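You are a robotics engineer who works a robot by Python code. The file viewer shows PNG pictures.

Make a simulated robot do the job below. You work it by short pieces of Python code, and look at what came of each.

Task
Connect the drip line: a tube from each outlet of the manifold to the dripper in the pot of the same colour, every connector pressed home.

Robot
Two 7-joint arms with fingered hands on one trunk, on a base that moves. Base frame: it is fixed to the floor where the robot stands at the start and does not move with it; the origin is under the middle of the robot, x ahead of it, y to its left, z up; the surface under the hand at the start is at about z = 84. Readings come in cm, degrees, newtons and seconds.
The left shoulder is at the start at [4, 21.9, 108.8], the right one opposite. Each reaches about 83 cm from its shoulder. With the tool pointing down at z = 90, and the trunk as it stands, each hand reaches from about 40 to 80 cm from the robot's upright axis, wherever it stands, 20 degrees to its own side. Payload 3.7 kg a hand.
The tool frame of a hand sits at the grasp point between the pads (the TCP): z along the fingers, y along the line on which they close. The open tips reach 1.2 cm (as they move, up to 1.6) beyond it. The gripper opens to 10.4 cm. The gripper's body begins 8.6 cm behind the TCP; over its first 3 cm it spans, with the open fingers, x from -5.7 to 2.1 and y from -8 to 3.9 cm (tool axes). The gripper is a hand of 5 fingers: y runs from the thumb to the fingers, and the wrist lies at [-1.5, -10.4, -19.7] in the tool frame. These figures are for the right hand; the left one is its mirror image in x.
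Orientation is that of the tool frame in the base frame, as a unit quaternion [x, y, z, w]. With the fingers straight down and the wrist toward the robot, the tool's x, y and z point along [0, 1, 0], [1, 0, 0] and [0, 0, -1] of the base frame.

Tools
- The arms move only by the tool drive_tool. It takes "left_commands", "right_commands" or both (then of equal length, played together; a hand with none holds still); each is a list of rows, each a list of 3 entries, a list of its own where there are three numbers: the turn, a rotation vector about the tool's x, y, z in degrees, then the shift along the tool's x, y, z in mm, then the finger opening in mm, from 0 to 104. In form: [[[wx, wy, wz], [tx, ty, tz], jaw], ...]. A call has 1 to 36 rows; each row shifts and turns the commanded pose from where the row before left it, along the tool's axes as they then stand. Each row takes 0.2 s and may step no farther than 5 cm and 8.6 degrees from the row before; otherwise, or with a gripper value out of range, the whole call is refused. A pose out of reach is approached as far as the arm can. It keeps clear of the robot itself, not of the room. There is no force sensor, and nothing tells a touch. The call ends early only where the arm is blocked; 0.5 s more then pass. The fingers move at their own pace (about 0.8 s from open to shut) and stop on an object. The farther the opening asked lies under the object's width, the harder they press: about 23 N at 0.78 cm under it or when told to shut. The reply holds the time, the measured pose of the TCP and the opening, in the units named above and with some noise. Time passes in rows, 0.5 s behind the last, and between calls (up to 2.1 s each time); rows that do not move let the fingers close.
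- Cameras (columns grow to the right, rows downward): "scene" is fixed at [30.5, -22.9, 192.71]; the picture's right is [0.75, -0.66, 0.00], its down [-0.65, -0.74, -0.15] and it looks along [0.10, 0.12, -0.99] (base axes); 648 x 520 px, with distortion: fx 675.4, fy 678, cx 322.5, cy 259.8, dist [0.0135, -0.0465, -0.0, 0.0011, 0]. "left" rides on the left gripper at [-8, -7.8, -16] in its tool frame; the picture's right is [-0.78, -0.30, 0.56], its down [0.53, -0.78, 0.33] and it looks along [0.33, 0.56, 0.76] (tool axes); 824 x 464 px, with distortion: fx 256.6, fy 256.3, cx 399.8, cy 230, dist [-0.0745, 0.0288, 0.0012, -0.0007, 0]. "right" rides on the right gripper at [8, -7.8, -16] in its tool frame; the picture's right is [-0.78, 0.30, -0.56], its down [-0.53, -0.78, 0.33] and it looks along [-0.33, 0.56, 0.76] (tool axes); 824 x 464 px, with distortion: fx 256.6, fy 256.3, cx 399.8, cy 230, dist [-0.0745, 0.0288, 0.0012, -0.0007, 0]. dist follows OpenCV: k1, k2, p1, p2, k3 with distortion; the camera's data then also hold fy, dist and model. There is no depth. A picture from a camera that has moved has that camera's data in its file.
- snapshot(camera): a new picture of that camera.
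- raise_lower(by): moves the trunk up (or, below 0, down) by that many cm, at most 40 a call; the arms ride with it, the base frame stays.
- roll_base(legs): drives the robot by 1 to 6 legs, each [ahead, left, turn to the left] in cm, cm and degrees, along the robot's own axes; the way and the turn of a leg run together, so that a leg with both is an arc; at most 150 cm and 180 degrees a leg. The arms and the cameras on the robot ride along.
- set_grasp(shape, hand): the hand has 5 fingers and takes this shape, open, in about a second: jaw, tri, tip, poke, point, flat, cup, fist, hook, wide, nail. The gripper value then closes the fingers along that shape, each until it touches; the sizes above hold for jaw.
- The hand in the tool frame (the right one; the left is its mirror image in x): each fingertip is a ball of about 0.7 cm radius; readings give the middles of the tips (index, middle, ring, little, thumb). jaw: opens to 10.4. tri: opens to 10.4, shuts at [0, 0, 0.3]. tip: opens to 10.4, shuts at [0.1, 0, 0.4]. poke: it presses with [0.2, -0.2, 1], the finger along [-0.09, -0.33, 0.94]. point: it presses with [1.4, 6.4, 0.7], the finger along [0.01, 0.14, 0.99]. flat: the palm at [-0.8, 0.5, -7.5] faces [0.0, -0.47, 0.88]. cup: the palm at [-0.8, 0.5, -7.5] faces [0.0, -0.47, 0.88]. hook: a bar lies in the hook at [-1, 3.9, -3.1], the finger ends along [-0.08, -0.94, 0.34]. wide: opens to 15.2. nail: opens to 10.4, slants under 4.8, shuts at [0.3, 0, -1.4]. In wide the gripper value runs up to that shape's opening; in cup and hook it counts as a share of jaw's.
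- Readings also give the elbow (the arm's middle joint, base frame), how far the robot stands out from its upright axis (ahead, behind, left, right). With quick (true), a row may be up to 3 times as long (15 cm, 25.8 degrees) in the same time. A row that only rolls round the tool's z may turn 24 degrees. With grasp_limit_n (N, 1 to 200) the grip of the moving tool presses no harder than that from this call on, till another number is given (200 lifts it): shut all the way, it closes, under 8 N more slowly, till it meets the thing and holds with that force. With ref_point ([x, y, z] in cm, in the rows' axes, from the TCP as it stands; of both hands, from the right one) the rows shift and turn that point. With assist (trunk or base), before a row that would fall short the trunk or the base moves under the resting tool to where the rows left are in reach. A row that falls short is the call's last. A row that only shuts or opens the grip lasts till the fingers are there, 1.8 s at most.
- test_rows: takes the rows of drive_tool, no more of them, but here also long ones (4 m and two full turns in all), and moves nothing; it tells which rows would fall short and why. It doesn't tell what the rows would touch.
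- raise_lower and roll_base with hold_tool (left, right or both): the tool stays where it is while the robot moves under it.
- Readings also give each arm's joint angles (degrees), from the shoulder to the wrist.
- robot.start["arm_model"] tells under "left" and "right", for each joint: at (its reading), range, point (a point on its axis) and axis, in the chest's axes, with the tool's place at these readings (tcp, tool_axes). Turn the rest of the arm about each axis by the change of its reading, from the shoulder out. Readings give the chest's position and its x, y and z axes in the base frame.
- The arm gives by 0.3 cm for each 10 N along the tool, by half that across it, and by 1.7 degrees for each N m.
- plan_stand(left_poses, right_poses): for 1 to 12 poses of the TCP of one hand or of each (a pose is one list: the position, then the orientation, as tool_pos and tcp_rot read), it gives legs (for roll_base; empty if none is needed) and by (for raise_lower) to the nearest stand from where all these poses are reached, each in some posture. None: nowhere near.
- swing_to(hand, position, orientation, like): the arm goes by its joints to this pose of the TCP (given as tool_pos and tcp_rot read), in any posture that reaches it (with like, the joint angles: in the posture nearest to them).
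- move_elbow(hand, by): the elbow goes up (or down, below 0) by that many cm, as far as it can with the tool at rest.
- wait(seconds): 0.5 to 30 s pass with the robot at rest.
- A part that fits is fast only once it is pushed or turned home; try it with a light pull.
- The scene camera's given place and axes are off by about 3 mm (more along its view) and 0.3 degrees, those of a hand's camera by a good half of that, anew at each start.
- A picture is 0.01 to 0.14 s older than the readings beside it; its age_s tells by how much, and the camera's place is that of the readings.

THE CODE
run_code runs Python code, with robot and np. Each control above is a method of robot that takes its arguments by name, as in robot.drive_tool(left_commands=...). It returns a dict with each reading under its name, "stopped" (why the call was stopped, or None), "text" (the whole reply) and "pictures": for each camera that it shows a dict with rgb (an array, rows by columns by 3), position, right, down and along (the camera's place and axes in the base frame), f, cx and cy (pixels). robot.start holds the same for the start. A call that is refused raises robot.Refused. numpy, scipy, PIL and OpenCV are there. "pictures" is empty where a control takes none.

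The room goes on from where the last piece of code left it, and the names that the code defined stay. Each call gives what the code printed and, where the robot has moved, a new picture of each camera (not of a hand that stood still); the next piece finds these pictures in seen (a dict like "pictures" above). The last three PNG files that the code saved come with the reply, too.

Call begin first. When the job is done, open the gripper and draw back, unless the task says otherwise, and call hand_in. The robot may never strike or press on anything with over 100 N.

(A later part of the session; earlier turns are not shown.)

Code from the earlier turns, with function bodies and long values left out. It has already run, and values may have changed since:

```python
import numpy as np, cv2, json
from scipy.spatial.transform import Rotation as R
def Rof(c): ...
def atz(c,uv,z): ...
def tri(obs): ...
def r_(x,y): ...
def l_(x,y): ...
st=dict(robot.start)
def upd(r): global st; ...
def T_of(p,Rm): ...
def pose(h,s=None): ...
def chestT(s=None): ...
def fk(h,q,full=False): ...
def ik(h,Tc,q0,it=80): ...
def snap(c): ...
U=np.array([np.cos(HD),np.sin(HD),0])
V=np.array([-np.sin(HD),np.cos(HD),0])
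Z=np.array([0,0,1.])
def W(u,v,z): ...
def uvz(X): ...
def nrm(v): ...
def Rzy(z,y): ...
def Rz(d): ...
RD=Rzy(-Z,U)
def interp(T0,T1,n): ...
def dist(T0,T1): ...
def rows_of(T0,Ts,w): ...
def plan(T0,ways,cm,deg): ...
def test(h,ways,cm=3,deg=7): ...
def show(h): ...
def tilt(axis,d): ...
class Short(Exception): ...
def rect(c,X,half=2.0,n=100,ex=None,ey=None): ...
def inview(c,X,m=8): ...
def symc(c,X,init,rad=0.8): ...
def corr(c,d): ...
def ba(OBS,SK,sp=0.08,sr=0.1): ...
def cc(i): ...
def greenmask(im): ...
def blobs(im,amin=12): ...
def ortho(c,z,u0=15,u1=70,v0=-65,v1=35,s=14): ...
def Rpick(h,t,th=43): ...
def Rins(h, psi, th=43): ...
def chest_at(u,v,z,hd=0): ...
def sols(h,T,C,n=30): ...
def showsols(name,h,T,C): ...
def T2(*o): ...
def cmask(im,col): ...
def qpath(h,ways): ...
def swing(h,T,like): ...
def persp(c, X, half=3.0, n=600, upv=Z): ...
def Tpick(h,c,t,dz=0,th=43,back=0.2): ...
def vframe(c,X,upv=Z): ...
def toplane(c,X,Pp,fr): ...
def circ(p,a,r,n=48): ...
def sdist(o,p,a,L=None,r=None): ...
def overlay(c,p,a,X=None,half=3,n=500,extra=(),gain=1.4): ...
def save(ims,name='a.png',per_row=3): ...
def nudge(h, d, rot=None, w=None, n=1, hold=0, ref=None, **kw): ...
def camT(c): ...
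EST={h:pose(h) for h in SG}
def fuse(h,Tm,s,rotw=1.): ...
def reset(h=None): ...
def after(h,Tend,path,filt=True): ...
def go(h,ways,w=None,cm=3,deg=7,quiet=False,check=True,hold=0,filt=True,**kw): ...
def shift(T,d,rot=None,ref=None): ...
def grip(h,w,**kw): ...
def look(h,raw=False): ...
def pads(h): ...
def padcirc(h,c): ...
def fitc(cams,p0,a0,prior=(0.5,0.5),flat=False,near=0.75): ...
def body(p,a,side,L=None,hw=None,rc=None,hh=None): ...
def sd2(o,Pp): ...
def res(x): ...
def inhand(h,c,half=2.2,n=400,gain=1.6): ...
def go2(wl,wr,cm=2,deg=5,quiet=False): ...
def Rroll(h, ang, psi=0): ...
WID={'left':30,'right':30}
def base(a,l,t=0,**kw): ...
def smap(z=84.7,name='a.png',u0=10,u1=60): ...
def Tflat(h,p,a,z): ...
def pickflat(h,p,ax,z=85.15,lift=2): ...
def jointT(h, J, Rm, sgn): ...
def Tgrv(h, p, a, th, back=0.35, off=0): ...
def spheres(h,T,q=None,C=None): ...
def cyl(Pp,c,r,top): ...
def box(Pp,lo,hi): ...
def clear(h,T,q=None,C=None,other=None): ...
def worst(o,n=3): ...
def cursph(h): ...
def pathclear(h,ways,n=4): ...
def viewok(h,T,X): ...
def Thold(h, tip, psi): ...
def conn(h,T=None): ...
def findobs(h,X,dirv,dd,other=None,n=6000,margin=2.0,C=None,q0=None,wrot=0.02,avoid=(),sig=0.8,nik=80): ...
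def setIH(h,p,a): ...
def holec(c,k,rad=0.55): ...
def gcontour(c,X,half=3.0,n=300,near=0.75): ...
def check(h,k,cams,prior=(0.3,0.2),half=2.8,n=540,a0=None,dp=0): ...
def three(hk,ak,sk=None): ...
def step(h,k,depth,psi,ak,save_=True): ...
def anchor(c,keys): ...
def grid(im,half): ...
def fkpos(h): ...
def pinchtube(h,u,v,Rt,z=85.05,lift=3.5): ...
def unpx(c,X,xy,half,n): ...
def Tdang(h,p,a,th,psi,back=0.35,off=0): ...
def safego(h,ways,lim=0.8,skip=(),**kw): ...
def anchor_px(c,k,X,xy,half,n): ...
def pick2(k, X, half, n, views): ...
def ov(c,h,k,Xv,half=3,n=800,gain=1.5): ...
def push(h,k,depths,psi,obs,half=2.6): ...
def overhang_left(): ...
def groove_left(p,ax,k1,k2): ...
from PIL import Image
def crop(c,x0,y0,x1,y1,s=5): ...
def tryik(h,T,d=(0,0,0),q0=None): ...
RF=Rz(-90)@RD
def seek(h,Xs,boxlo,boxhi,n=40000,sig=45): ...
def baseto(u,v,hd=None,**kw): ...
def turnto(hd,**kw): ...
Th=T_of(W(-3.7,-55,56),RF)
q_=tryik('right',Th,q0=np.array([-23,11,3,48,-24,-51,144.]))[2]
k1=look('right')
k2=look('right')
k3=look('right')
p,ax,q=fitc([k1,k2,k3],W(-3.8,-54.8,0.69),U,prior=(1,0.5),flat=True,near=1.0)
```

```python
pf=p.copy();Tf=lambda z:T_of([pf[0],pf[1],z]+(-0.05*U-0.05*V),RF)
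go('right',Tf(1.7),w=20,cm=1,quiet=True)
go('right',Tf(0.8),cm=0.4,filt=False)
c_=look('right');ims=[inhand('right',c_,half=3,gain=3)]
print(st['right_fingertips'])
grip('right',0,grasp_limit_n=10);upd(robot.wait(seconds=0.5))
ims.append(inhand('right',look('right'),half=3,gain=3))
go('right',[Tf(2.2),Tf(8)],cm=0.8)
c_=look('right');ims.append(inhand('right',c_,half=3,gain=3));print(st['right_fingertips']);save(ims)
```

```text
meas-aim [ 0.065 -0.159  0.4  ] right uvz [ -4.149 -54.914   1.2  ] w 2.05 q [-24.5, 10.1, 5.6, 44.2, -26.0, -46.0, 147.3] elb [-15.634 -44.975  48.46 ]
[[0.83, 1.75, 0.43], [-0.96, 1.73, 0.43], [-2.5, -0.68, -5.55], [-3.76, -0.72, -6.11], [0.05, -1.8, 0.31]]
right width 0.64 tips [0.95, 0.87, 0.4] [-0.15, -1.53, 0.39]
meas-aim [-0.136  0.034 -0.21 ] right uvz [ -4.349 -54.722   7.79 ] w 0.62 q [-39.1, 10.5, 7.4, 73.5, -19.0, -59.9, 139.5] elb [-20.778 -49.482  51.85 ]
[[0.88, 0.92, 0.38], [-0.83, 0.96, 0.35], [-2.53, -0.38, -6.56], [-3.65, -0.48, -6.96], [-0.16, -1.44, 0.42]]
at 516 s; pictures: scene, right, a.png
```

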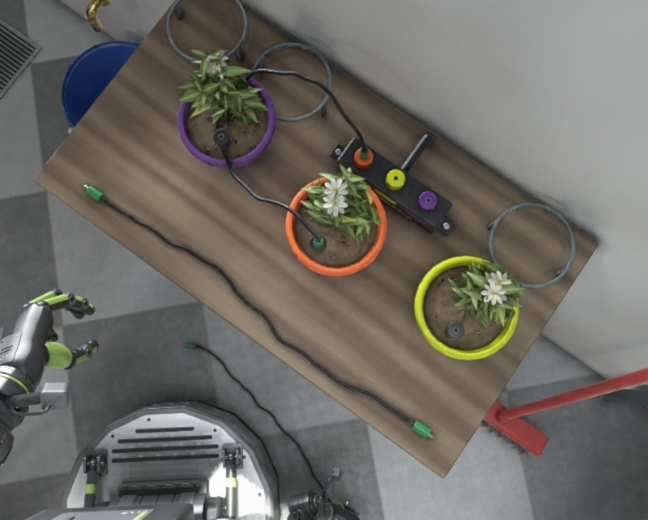

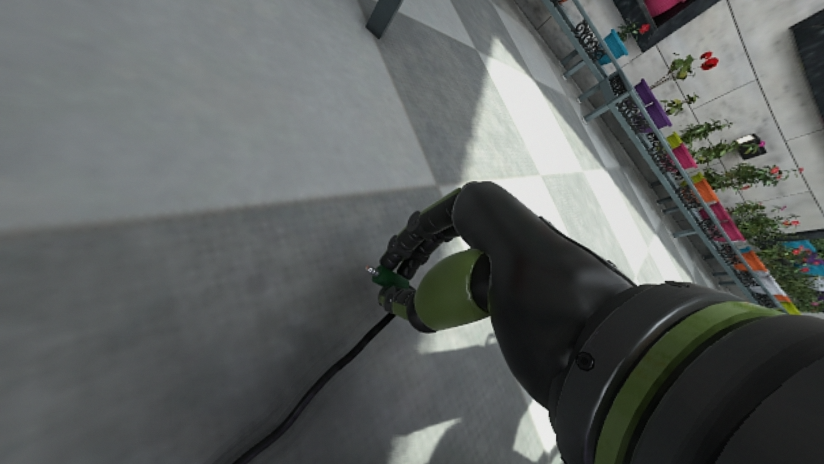

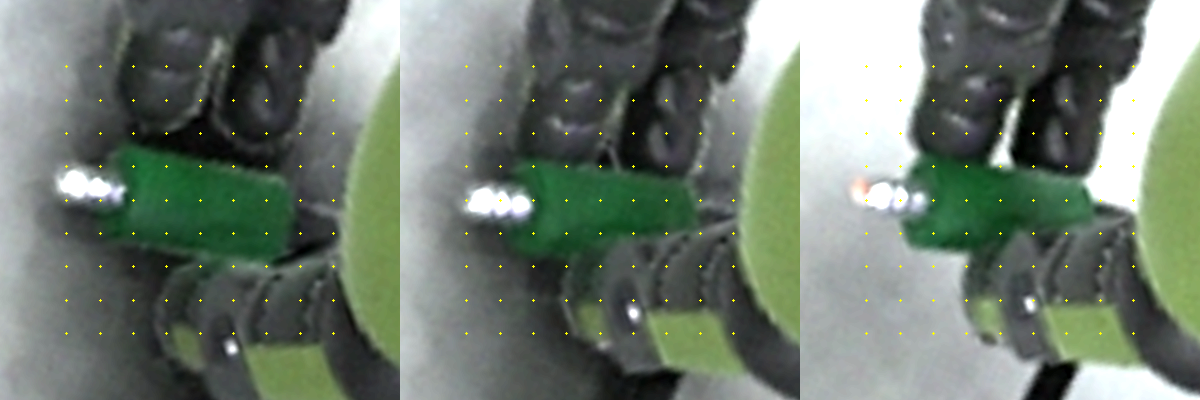

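```python
ims=[inhand('right',look('right'),half=3,gain=3)]
go('right',[T_of(W(2,-54,16),Rz(-80)@RD)],cm=2.5)
r=upd(robot.raise_lower(by=22));reset();ims.append(inhand('right',look('right'),half=3,gain=2.5));print(st['right_fingertips'])
r=upd(robot.raise_lower(by=22));reset();ims.append(inhand('right',look('right'),half=3,gain=2.5));print(st['right_fingertips'],uvz(EST['right'][:3,3]),st['stands out'])
save(ims)
```

```text
meas-aim [ 0.19  -0.102  0.01 ] right uvz [  2.19  -54.102  16.01 ] w 0.62 q [-46.6, 18.1, 8.5, 95.5, -12.9, -70.5, 128.5] elb [-20.453 -54.18   55.65 ]
[[0.88, 0.92, 0.38], [-0.75, 0.97, 0.28], [-2.53, -0.38, -6.56], [-3.65, -0.48, -6.96], [-0.11, -1.38, 0.28]]
[[0.88, 0.92, 0.38], [-0.75, 0.97, 0.28], [-2.53, -0.38, -6.56], [-3.65, -0.48, -6.96], [-0.11, -1.38, 0.28]] [  1.975 -53.964  59.996] [45.2, 30.6, 27.7, 50.3]
at 525 s; pictures: scene, right, left, a.png
```

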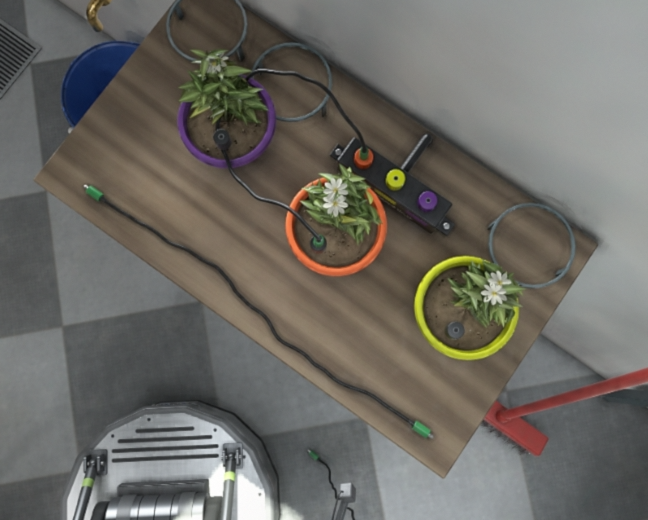

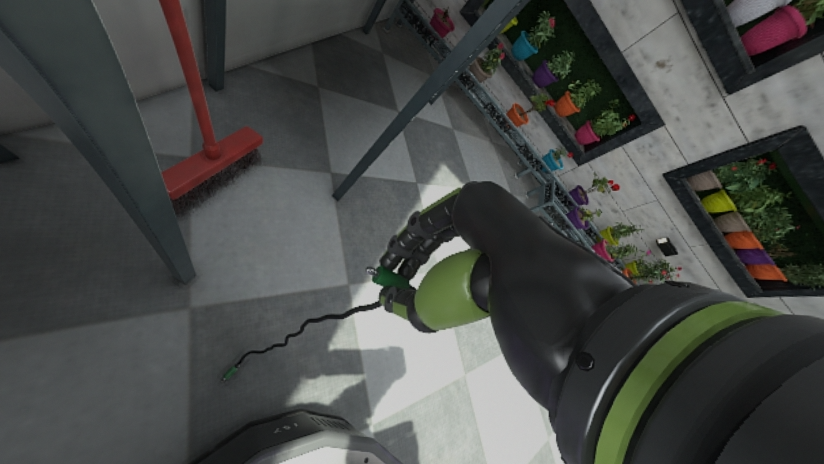

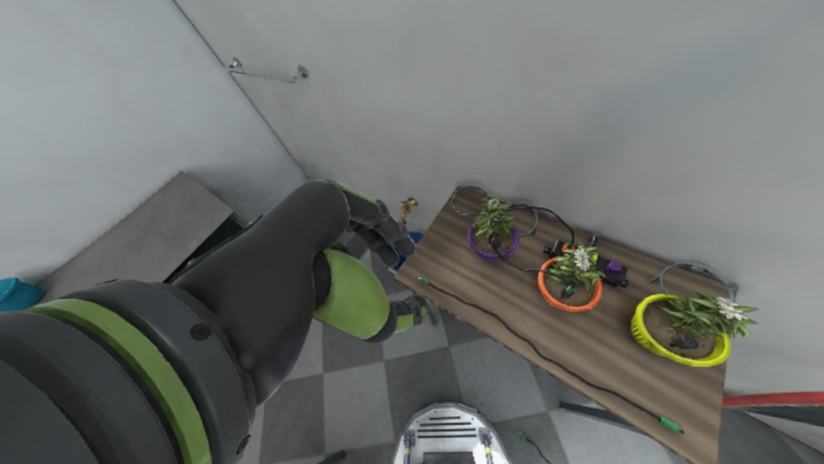

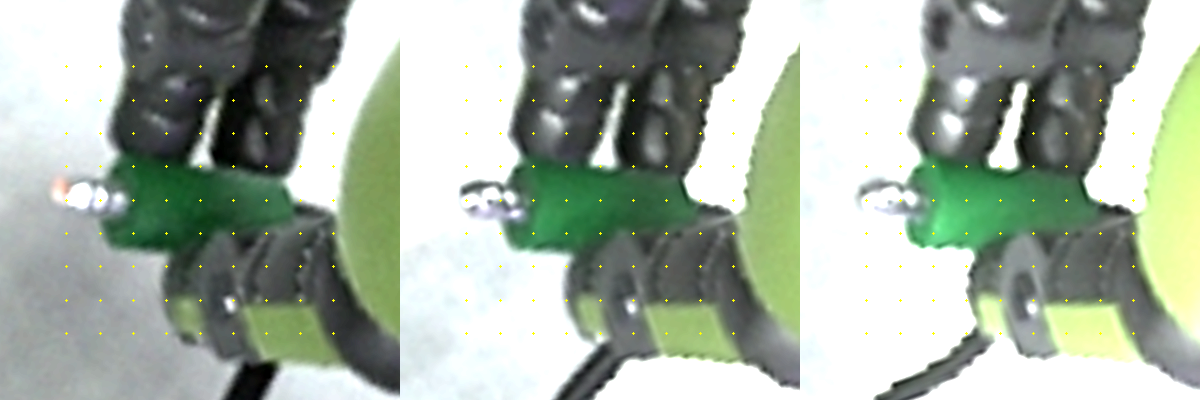

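```python
def Rp(yaw,pit,roll=0): return Rz(yaw)@RD@R.from_rotvec([np.radians(-pit),0,0]).as_matrix()@R.from_rotvec([0,0,np.radians(roll)]).as_matrix()
print(uvz(Rp(0,80)[:,2]),uvz(Rp(0,80)[:,1]))
go('right',[T_of(W(2,-60,72),Rp(-75,10))],cm=2.5)
baseto(-22,-23);turnto(0)
print(uvz(EST['right'][:3,3]),st['right_fingertips'])
ways=[T_of(W(-3,-68,85),Rp(-65,20)),T_of(W(10,-60,115),Rp(-30,45)),T_of(W(12,-48,150),Rp(0,75)),T_of(W(26,-38,152),Rp(10,75))]
print(pathclear('right',ways))
rows=rows_of(EST['right'],plan(EST['right'],ways,4.5,8),0);print(len(rows))
print(robot.test_rows(right_commands=rows[:36])['text'])
save([inhand('right',look('right'),half=3,gain=2)])
```

```text
[ 0.985 -0.    -0.174] [0.174 0.    0.985]
meas-aim [ 0.179 -0.056 -0.09 ] right uvz [  2.179 -60.056  71.91 ] w 0.68 q [-64.8, 21.5, 17.1, 116.7, -15.3, -78.9, 126.1] elb [-23.28  -59.144 107.41 ]
chest [-21.898 -23.068 121.54 ] [-16.09, -27.28, 51.6]
chest [-22.098 -22.999 121.54 ] [-15.97, -27.32, 13.8]
[-24.564 -73.382  71.84 ] [[0.88, 0.92, 0.38], [-0.93, 1.0, 0.3], [-2.53, -0.38, -6.56], [-3.65, -0.48, -6.96], [-0.11, -1.38, 0.28]]
(False, [('arm', 4.5), ('bench2', 20.2), ('table', 22.7), ('plY', 33.0)], array([-48., 127.,  96., 119.,  30., -61.,  78.]))
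28
right hand would fall short: row 8, 9, 10, 11, 12, 13, 14, 15, 16, 17, 18, 19, 20, 21, 22 (row 8: joint 4 at its end (1 is at the shoulder); short by 2.1 cm and 2.0 degrees; another posture of the arm reaches the last pose; with assist the robot looks for a place from which the rows are in reach)
right fingertips at the last pose, as now bent (base frame): [[34.4, -29.6, 152.8], [35.1, -31.3, 153.0], [29.3, -35.6, 153.4], [29.4, -36.8, 153.4], [34.2, -30.8, 150.6]]
at 533 s; pictures: scene, right, left, a.png
```

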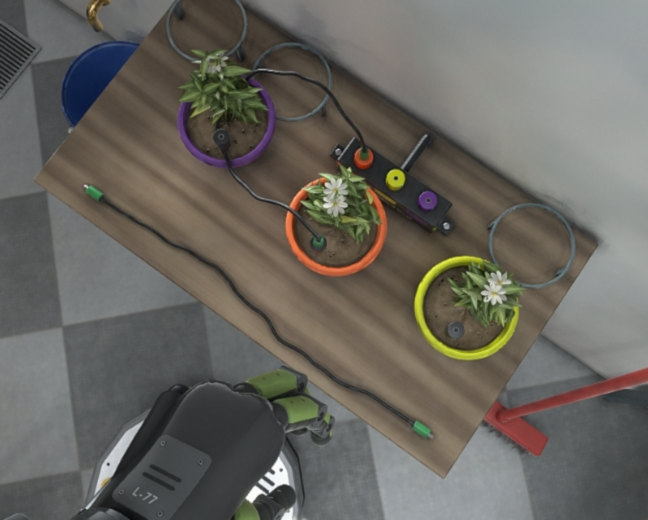

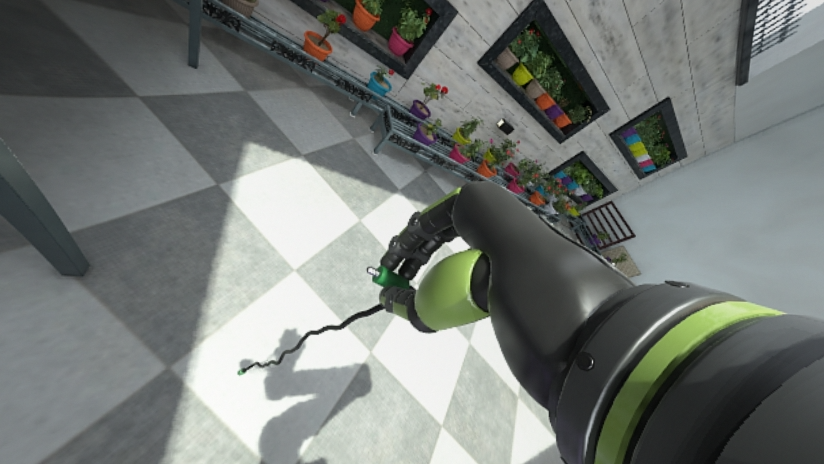

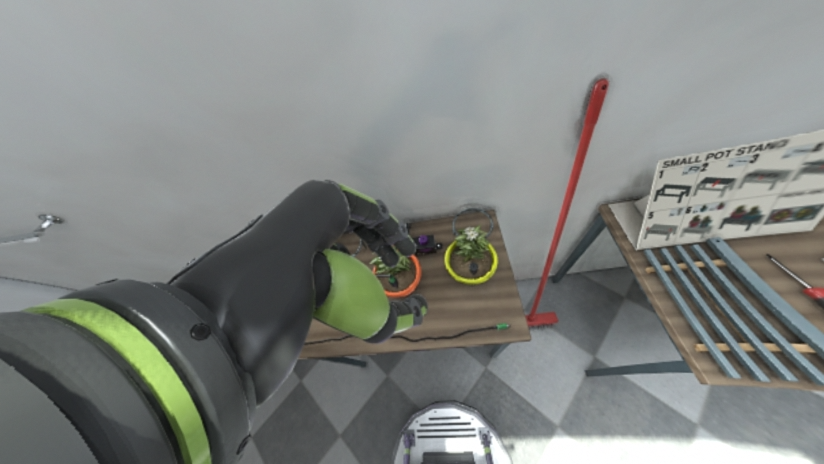

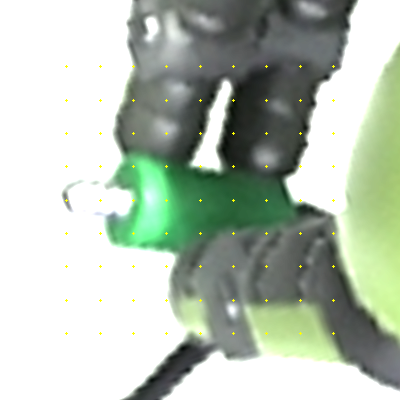

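```python
def tr(h,ways,cm=4.8,deg=8.4):
    rows=rows_of(EST[h],plan(EST[h],ways,cm,deg),WID[h])
    if len(rows)>36: return 'too long %d'%len(rows)
    return robot.test_rows(**{h+'_commands':rows})['text'].split('\n')[0]
for name,ways in {
 'a':[T_of(W(0,-66,66),Rp(-55,10)),T_of(W(12,-68,90),Rp(-35,15)),T_of(W(14,-70,120),Rp(-30,25)),T_of(W(14,-62,150),Rp(-15,45))],
 'b':[T_of(W(0,-66,66),Rp(-55,10)),T_of(W(12,-72,90),Rp(-40,30)),T_of(W(14,-76,120),Rp(-40,50)),T_of(W(14,-66,152),Rp(-25,65))],
 'c':[T_of(W(5,-62,62),Rp(-40,10)),T_of(W(13,-66,90),Rp(-25,0)),T_of(W(14,-68,120),Rp(-25,10)),T_of(W(14,-58,152),Rp(-10,35))],
 }.items(): print(name,tr('right',ways))
```

```text
a every row is in reach
b every row is in reach
c every row is in reach
at 536 s; pictures: scene
```

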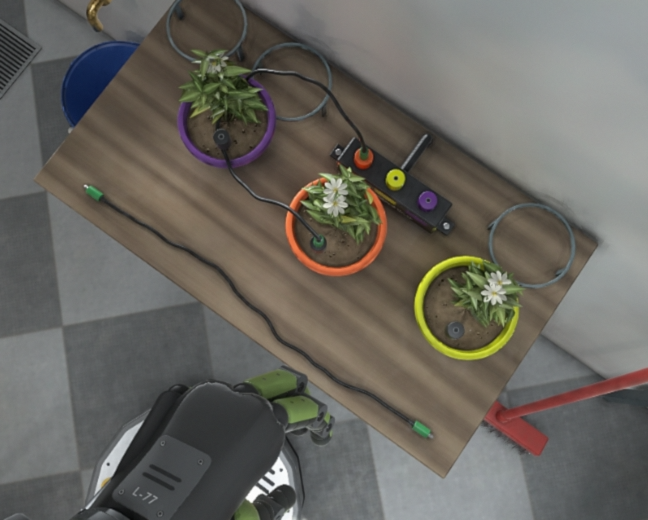

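```python
p0=W(27,-36,91)
safego('left',[T_of(W(22,-15,120),Rroll('left',20,-20)),T_of(W(21,-16,102),Rroll('left',15,-20))],w=34,cm=4.5)
go('right',[T_of(W(0,-66,66),Rp(-55,10)),T_of(W(12,-68,90),Rp(-35,15)),T_of(W(14,-70,120),Rp(-30,25)),T_of(W(14,-62,153),Rp(-15,45))],cm=3.5)
print(st['right_fingertips'])
go('right',[T_of(W(27,-37,154),Rp(10,60))],cm=1.8)
print(st['right_fingertips'])
save([inhand('right',look('right'),half=3,gain=1.5)])
```

```text
True [('potO', 12.2), ('dO', 12.3), ('plO', 12.8), ('table', 16.2)] [ 104.   34. -107.  129.   54.  -82.  126.]
meas-aim [-0.2    0.083  0.06 ] left uvz [ 20.8   -15.917 102.06 ] w 3.24 q [103.5, 33.7, -106.4, 129.5, 53.4, -82.1, 126.9] elb [  8.509  15.483 127.7  ]
meas-aim [ 0.142  0.274 -0.03 ] right uvz [ 14.142 -61.726 152.97 ] w 0.68 q [-18.6, 113.9, 93.5, 101.6, 72.4, -93.8, 37.9] elb [-13.377 -72.857 135.3  ]
[[0.96, 0.78, 0.35], [-0.88, 0.92, 0.34], [-2.53, -0.38, -6.56], [-3.65, -0.48, -6.96], [-0.08, -1.33, 0.26]]
meas-aim [-0.164 -0.111  0.12 ] right uvz [ 26.836 -37.111 154.12 ] w 0.69 q [-35.5, 133.7, 91.6, 104.3, 57.6, -61.5, 63.6] elb [ -4.672 -66.218 140.93 ]
[[0.96, 0.78, 0.35], [-0.88, 0.92, 0.34], [-2.53, -0.38, -6.56], [-3.65, -0.48, -6.96], [-0.08, -1.33, 0.26]]
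at 556 s; pictures: scene, right, left, a.png
```

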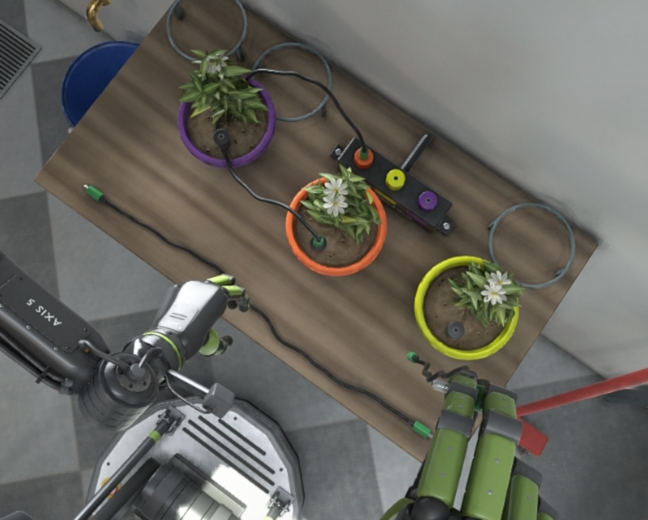

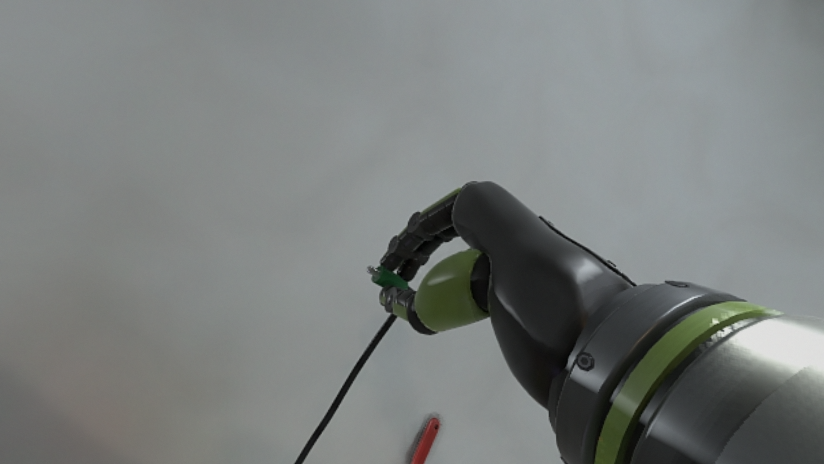

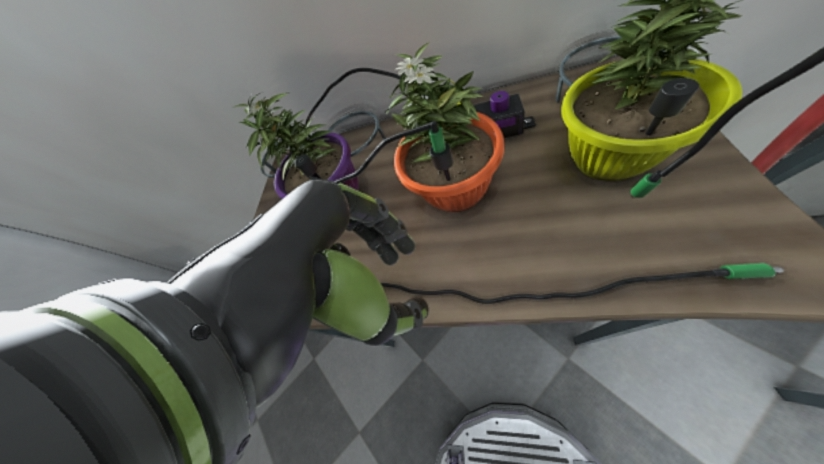

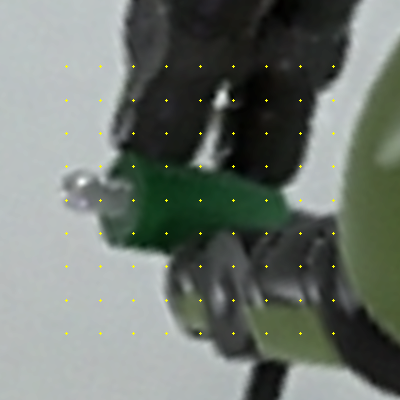

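```python
go('right',[T_of(W(24,-35,156),Rp(10,65))],cm=0.5)
p0=W(27,-36,92)
safego('left',Tdang('left',p0,-Z,20,psi=-20,off=8),w=32)
cs=look('scene');cl=look('left')
save([overlay(c,p0,-Z,half=5,n=500) for c in (cs,cl)]+[cv2.resize(inhand('right',look('right'),half=3,gain=1.5),(500,500))])
p,ax,q=fitc([cs,cl],p0,-Z,prior=(2,0.5),near=3);print(uvz(p),uvz(ax),q)
save([overlay(c,p,ax,half=4,n=500) for c in (cs,cl)],'b.png')
```

```text
meas-aim [ 0.027 -0.073  0.12 ] right uvz [ 24.027 -35.073 156.12 ] w 0.03 q [-33.9, 135.1, 93.7, 108.3, 52.8, -64.7, 68.8] elb [ -4.582 -65.633 141.35 ]
True [('table', 6.8), ('potO', 7.3), ('dO', 9.3), ('plO', 11.1)] [  89.   11. -110.  108.   40.  -79.  137.]
meas-aim [ 0.155  0.008 -0.219] left uvz [ 24.284 -28.396  92.46 ] w 3.13 q [88.6, 11.0, -109.6, 107.5, 40.3, -78.5, 136.1] elb [ 13.199   3.525 120.04 ]
Traceback (most recent call last):
  File "code127", line 6, in <module>
    p,ax,q=fitc([cs,cl],p0,-Z,prior=(2,0.5),near=3);print(uvz(p),uvz(ax),q)
           ~~~~^^^^^^^^^^^^^^^^^^^^^^^^^^^^^^^^^^^^
  File "code24", line 29, in fitc
    for fs in (0.2,0.08,0.04): x=least_squares(res,x,args=(fs,)).x
                                 ~~~~~~~~~~~~~^^^^^^^^^^^^^^^^^^
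  File "code24", line 25, in res
    p,a=un(x);d=np.concatenate([sdist(o,p,a) for o in os_])
                ~~~~~~~~~~~~~~^^^^^^^^^^^^^^^^^^^^^^^^^^^^^
ValueError: need at least one array to concatenate
at 561 s; pictures: scene, right, left, a.png
```

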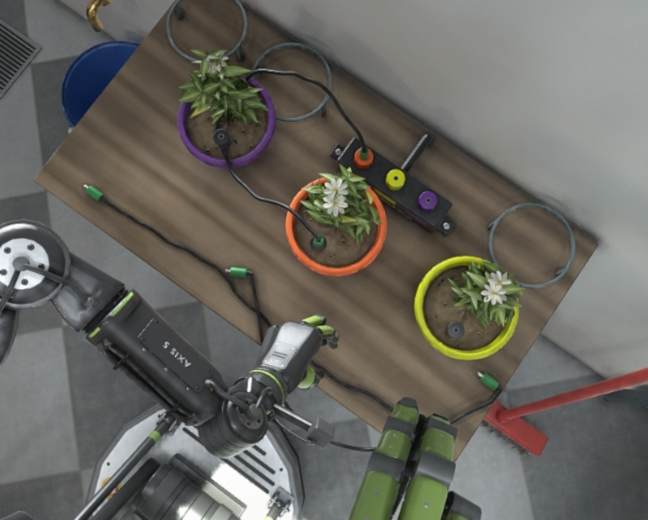

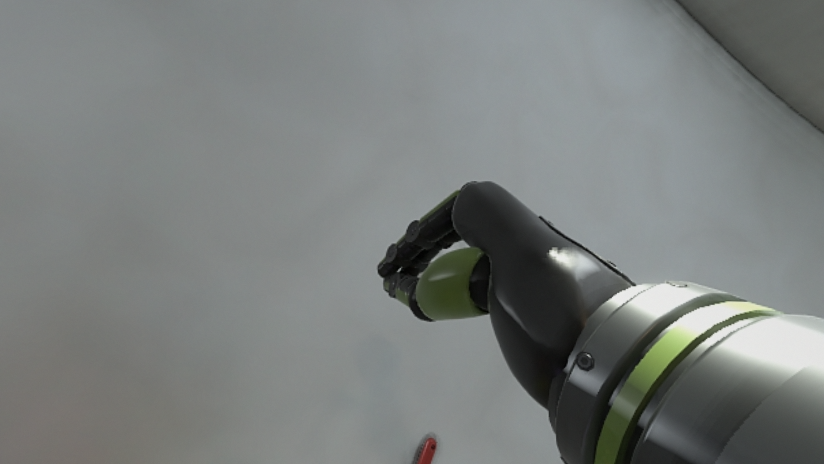

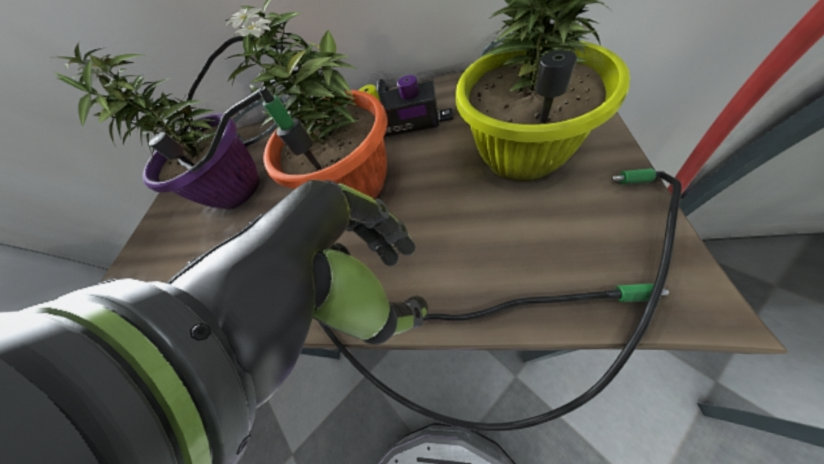

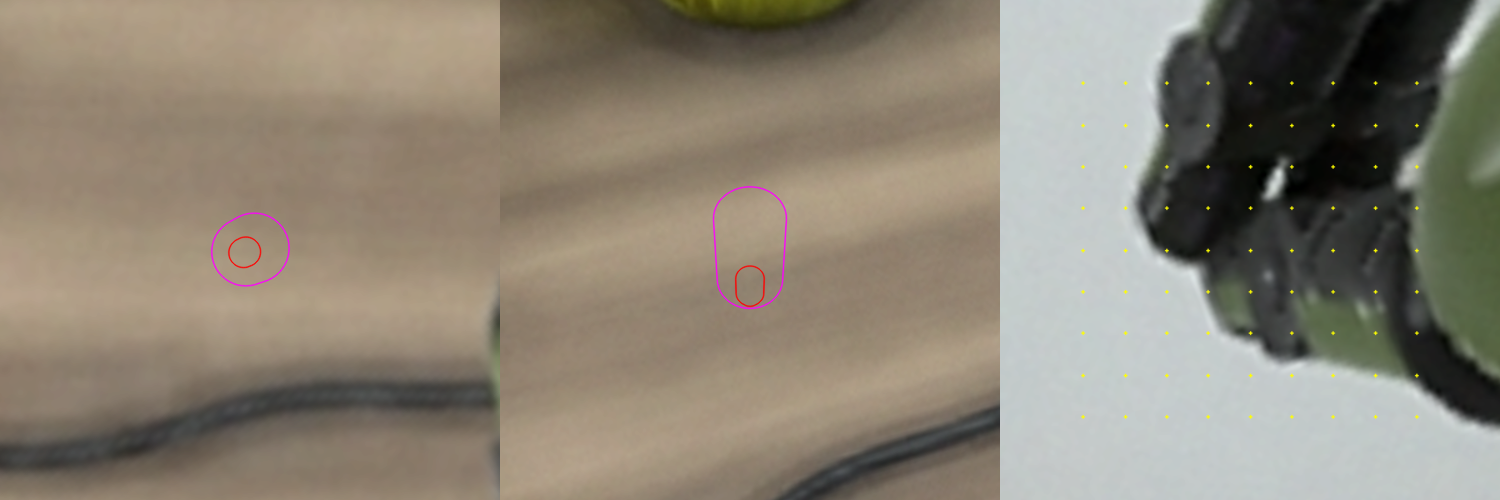

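```python
c2=look('left');s2=look('scene')
Image.fromarray(np.vstack([ortho(cs,84.9,u0=5,u1=45,v0=-60,v1=5,s=16),ortho(s2,84.9,u0=5,u1=45,v0=-60,v1=5,s=16)])).save('a.png')
Image.fromarray(np.vstack([cl['rgb'],c2['rgb']])).save('b.png')
```

```text
at 561 s; pictures: a.png, b.png
```

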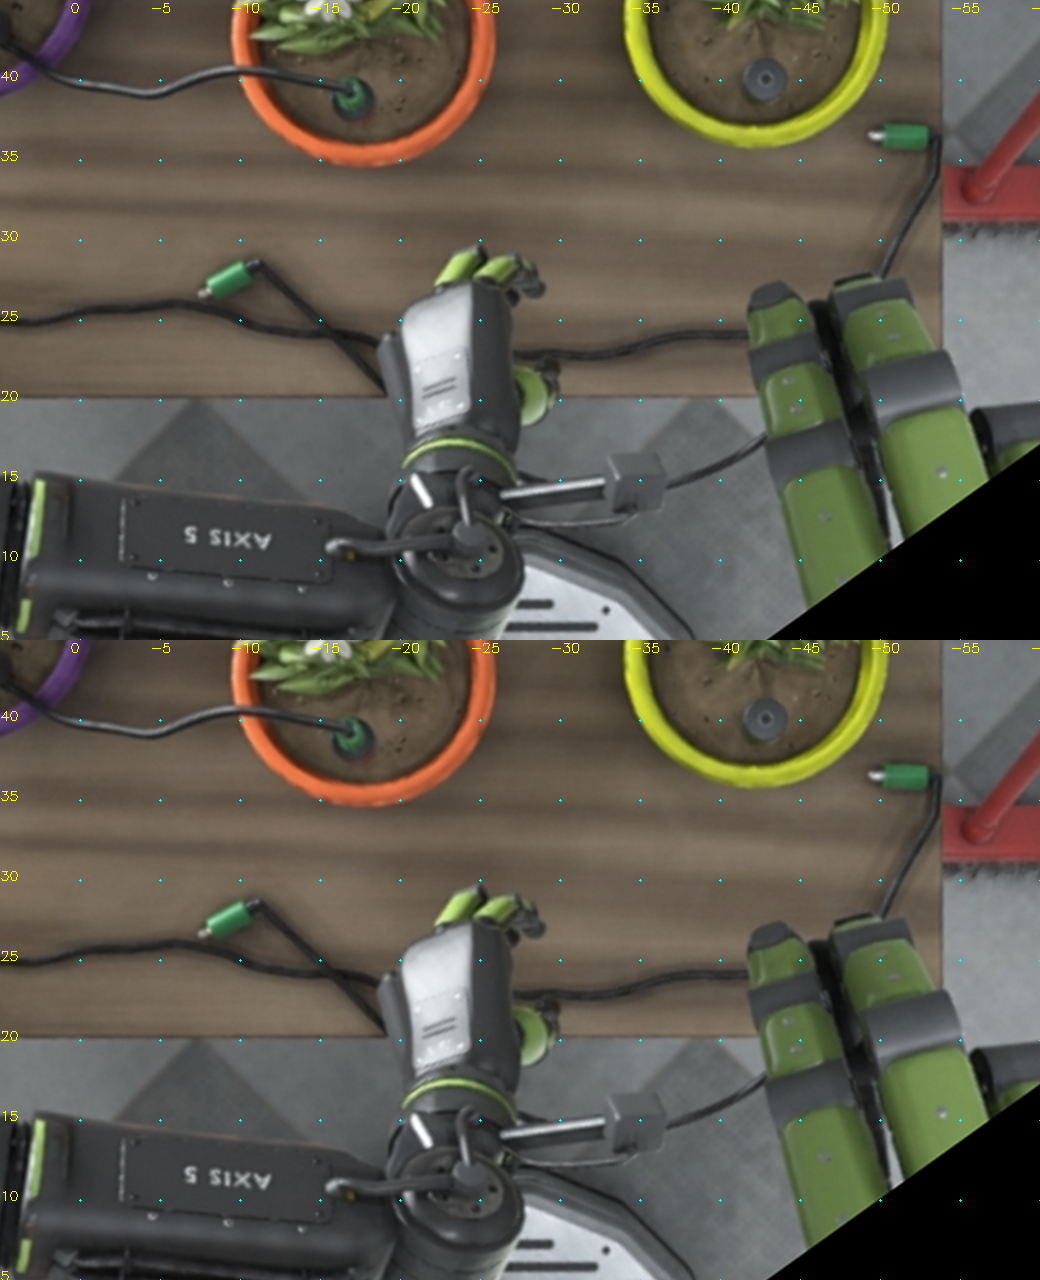

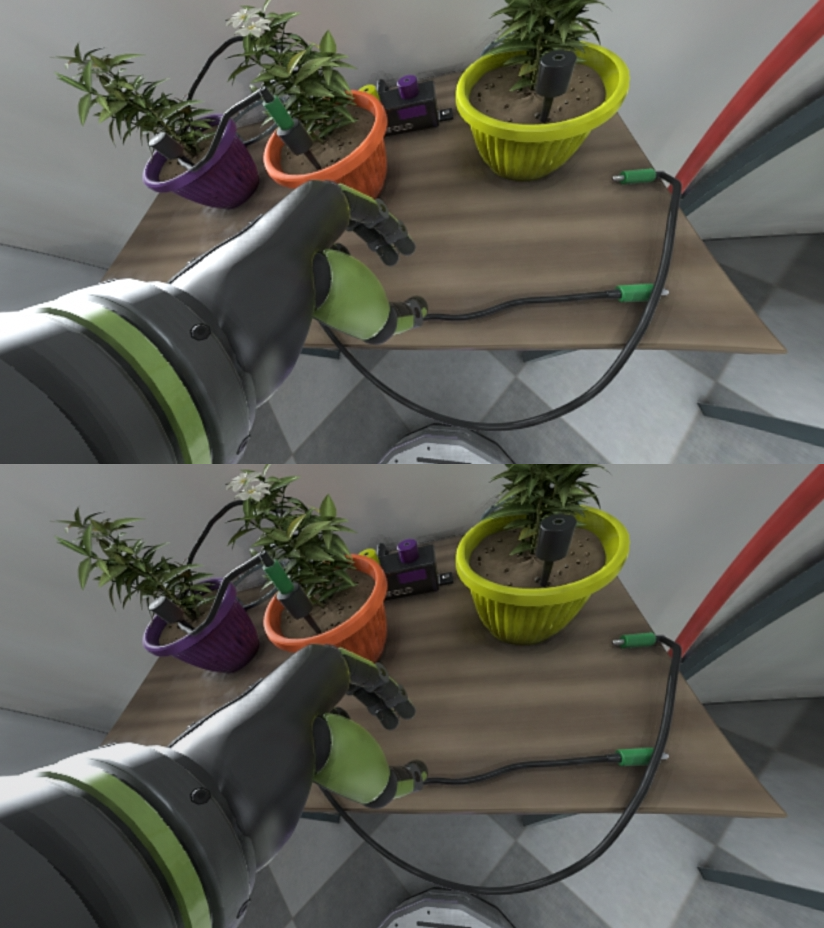

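```python
grip('right',24,grasp_limit_n=200)
C0=chestT()
qa=np.array([-30,90,70,115,80,-85,35.]);Ta=C0@fk('right',qa);print(uvz(Ta[:3,3]),uvz(Ta[:3,2]),uvz(Ta[:3,1]))
qb=qa+[120,0,-120,0,0,0,0];Tb=C0@fk('right',qb);print(uvz(Tb[:3,3]),dist(Ta,Tb))
print(worst(clear('right',Ta,qa,C0,cursph('left'))))
swing('right',Ta,qa);reset('right')
swing('right',Tb,qb);reset('right')
```

```text
right width 2.4 tips [0.91, 1.91, 0.44] [-0.04, -2.01, 0.31]
[ 19.149 -66.412 123.463] [ 0.213 -0.001 -0.977] [ 0.958 -0.196  0.209]
[ 19.158 -66.41  123.474] (np.float64(0.014616807785343234), np.float64(0.011799200197845245))
[('bench2', 26.1), ('arm', 31.1), ('plY', 32.8)]
right uvz [ 19.213 -66.369 123.3  ] w 2.42 q [-30.1, 90.1, 70.4, 115.1, 80.4, -85.2, 35.1] elb [-16.674 -76.535 122.96 ]
right uvz [ 19.137 -66.258 123.46 ] w 2.42 q [-30.1, 90.4, 70.3, 115.2, 80.2, -85.5, 35.9] elb [-16.232 -76.025 123.   ]
at 570 s; pictures: scene, right
```

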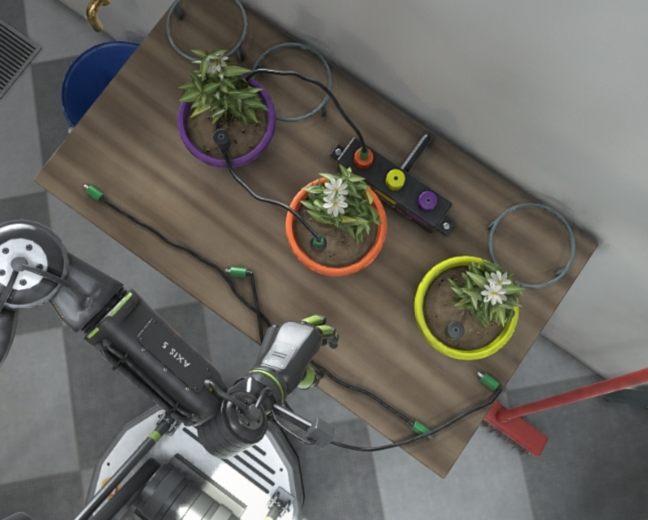

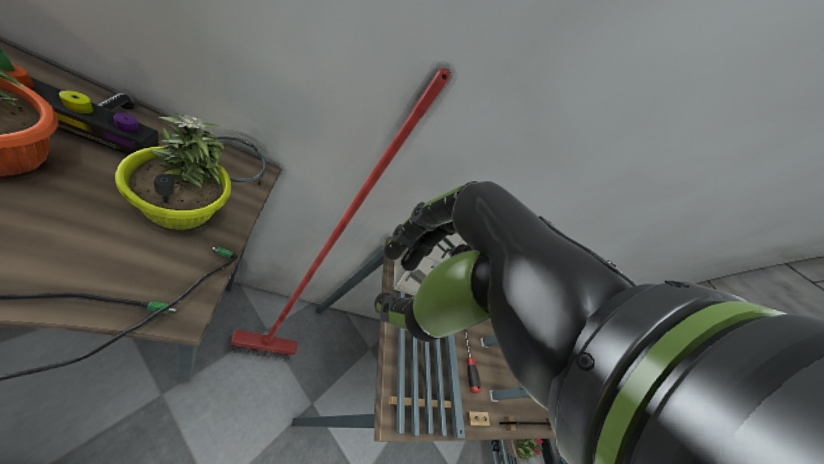

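```python
qb=np.array([85,72,-70,112,78,-75,40.]);Tb=C0@fk('right',qb);print(uvz(Tb[:3,3]),uvz(Tb[:3,2]))
for s in (0.25,0.5,0.75): print(uvz((C0@fk('right',qa+(qb-qa)*s))[:3,3]))
try:
    r=swing('right',Tb,qb);print(r['text'][:300])
except robot.Refused as e: print(e)
reset('right')
```

```text
[ 25.616 -53.504 108.77 ] [-0.068  0.101 -0.993]
[ 20.024 -66.355 118.36 ]
[ 22.095 -62.81  113.739]
[ 24.287 -57.417 110.613]
right uvz [ 25.563 -53.388 108.92 ] w 2.42 q [-36.0, 114.1, 42.9, 111.4, 92.8, -56.8, 41.6] elb [ -8.7   -73.217 130.02 ]
clock: 574.1
left_tool_pos: [30.27, -21.91, 92.45]
left_tcp_rot: [0.465, 0.869, -0.083, 0.15]
left_width: 3.13
left_shape: tri
left_fingertips: [[-0.85, 2.33, 0.43], [0.84, 2.3, 0.41], [2.56, -0.73, -5.52], [3.59, -0.85, -6.19], [0.0, -2.43, 0.3]]
left_joint angles: [92.2, 11.4, -108.7, 109.0, 43.8,
at 574 s; pictures: scene, right
```

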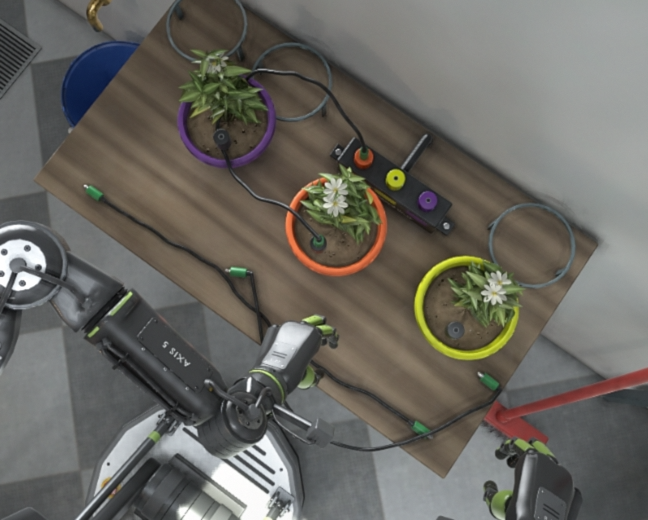

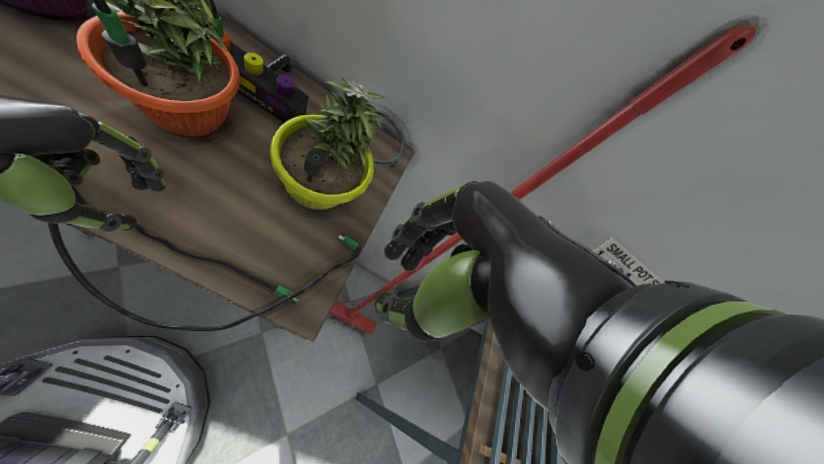

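```python
for qx in ([-25,92,55,112,80,-80,35],[10,86,15,112,80,-80,35],[45,82,-25,112,80,-80,35],[80,76,-62,112,80,-78,38]):
    qx=np.array(qx,float);Tx=chestT()@fk('right',qx);print(uvz(Tx[:3,3]).round(1))
    try: r=swing('right',Tx,qx)
    except robot.Refused as e: print(e);break
    if abs(np.array(st['right_joint angles'])-qx).max()>25: break
reset()
```

```text
[ 21.2 -66.8 116.5]
right uvz [ 21.177 -66.71  116.43 ] w 2.42 q [-18.1, 92.5, 48.3, 112.2, 80.3, -80.1, 35.6] elb [-15.553 -76.24  121.7  ]
[ 20.5 -66.3 110.7]
right uvz [ 20.392 -66.386 110.72 ] w 2.42 q [-20.3, 88.2, 43.8, 112.4, 81.7, -77.6, 35.6] elb [-16.708 -76.208 118.93 ]
at 578 s; pictures: scene, right
```

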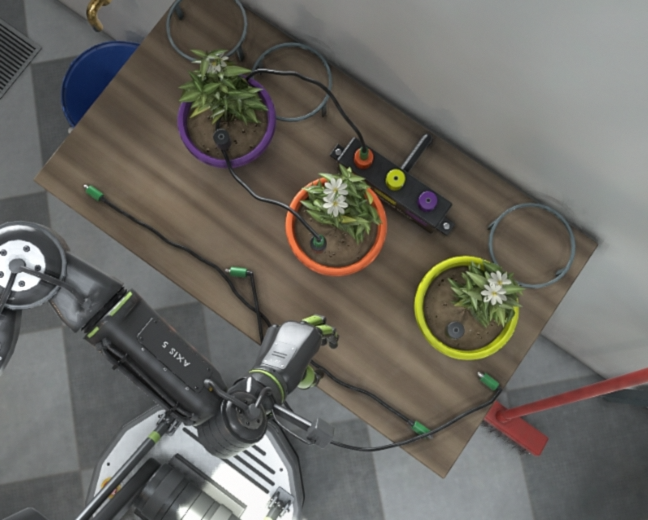

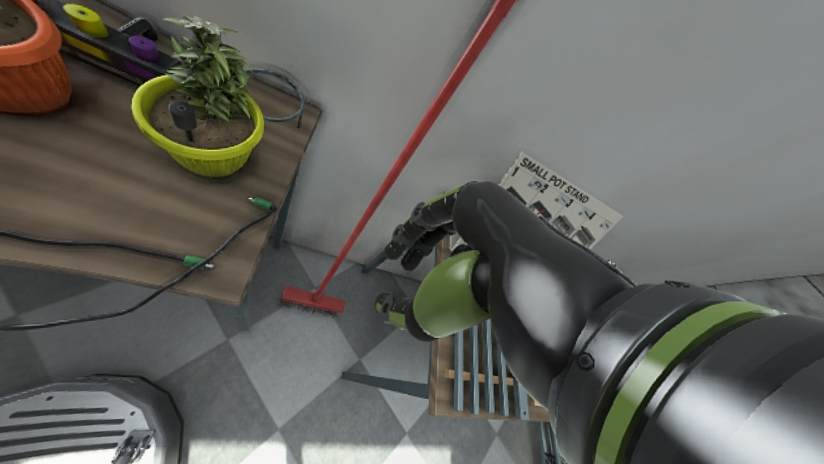

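```python
r=upd(robot.move_elbow(hand='right',by=-14));show('right');reset('right')
safego('right',[T_of(W(28,-60,100),RD),T_of(W(36,-57,96),RD)])
```

```text
right uvz [ 20.401 -66.389 110.7  ] w 2.42 q [-20.4, 88.2, 43.7, 112.4, 81.6, -77.5, 35.7] elb [-16.708 -76.208 118.93 ]
True [('potY', 7.7), ('plY', 9.1), ('table', 10.6), ('arm', 12.7)] [-60. 129.  38.  91.  81. -33.  47.]
meas-aim [0.135 0.232 0.01 ] right uvz [ 36.135 -56.768  96.01 ] w 2.42 q [-58.7, 130.6, 34.5, 91.2, 80.4, -30.7, 49.2] elb [  1.556 -67.992 129.47 ]
at 582 s; pictures: scene, right
```

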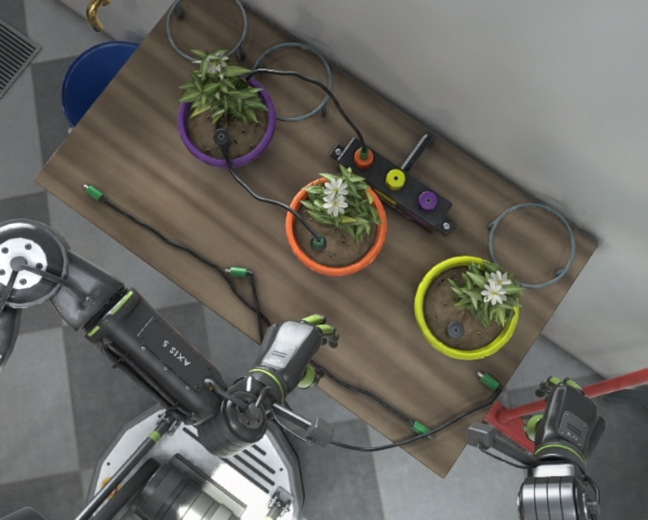

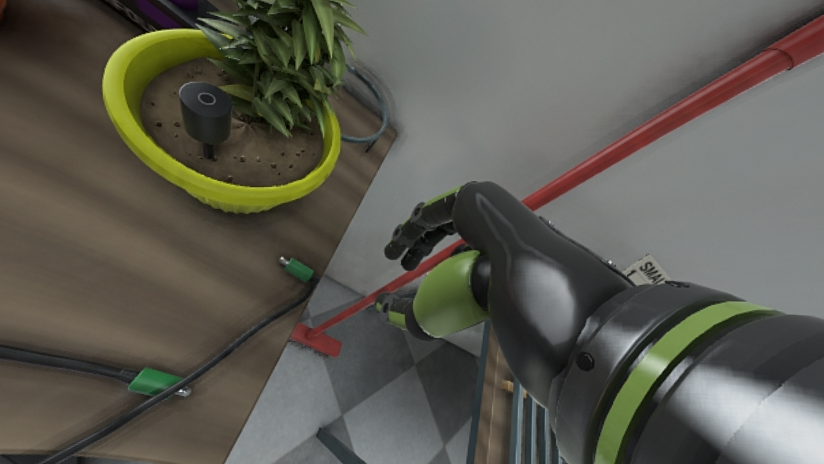

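```python
safego('left',[T_of(W(24,-22,99),Rroll('left',10,0)),T_of(W(26,-8,99),Rz(30)@RD)],w=19)
qx=np.array([-25,92,60,112,80,-82,35.]);safego('right',[T_of(W(28,-62,108),RD),chestT()@fk('right',qx)])
qa=np.array(st['right_joint angles']);C0=chestT()
qb=np.array([80,35,-45,80,80,-75,45.]);Tb=C0@fk('right',qb);print(uvz(Tb[:3,3]),uvz(Tb[:3,2]))
okk=True
for s in np.linspace(0,1,7):
    q_=qa+(qb-qa)*s;T_=C0@fk('right',q_);w_=worst(clear('right',T_,q_,C0,cursph('left')),2);print(uvz(T_[:3,3]).round(0),w_);okk&=w_[0][1]>4
print(okk)
```

```text
True [('potO', 6.6), ('dO', 7.3), ('table', 7.9), ('plO', 8.5)] [ 109.   33. -114.  116.   64.  -85.  116.]
meas-aim [ 0.179 -0.103 -0.11 ] left uvz [26.179 -8.103 98.89 ] w 1.9 q [107.8, 32.6, -114.6, 115.8, 62.3, -85.2, 116.4] elb [  8.748  14.767 128.38 ]
True [('potY', 8.7), ('plY', 9.8), ('table', 12.2), ('dY', 13.3)] [ -2.  93.  36. 112.  81. -81.  35.]
meas-aim [ 0.052 -0.069 -0.035] right uvz [ 20.845 -67.021 120.65 ] w 2.42 q [-0.5, 91.5, 34.0, 112.7, 79.7, -80.4, 35.0] elb [-16.256 -76.338 123.5  ]
[ 38.261 -34.613 120.47 ] [-0.061  0.627 -0.777]
[ 21. -67. 121.] [('bench2', 23.6), ('plY', 30.8)]
[ 22. -68. 118.] [('bench2', 20.4), ('plY', 29.5)]
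[ 26. -66. 115.] [('bench2', 18.8), ('plY', 25.1)]
[ 30. -61. 114.] [('plY', 18.3), ('bench2', 19.3)]
[ 34. -53. 115.] [('plY', 11.5), ('bench2', 17.6)]
[ 37. -44. 117.] [('plY', 9.4), ('dY', 16.9)]
[ 38. -35. 120.] [('plY', 13.1), ('arm', 17.2)]
True
at 588 s; pictures: scene, right, left
```

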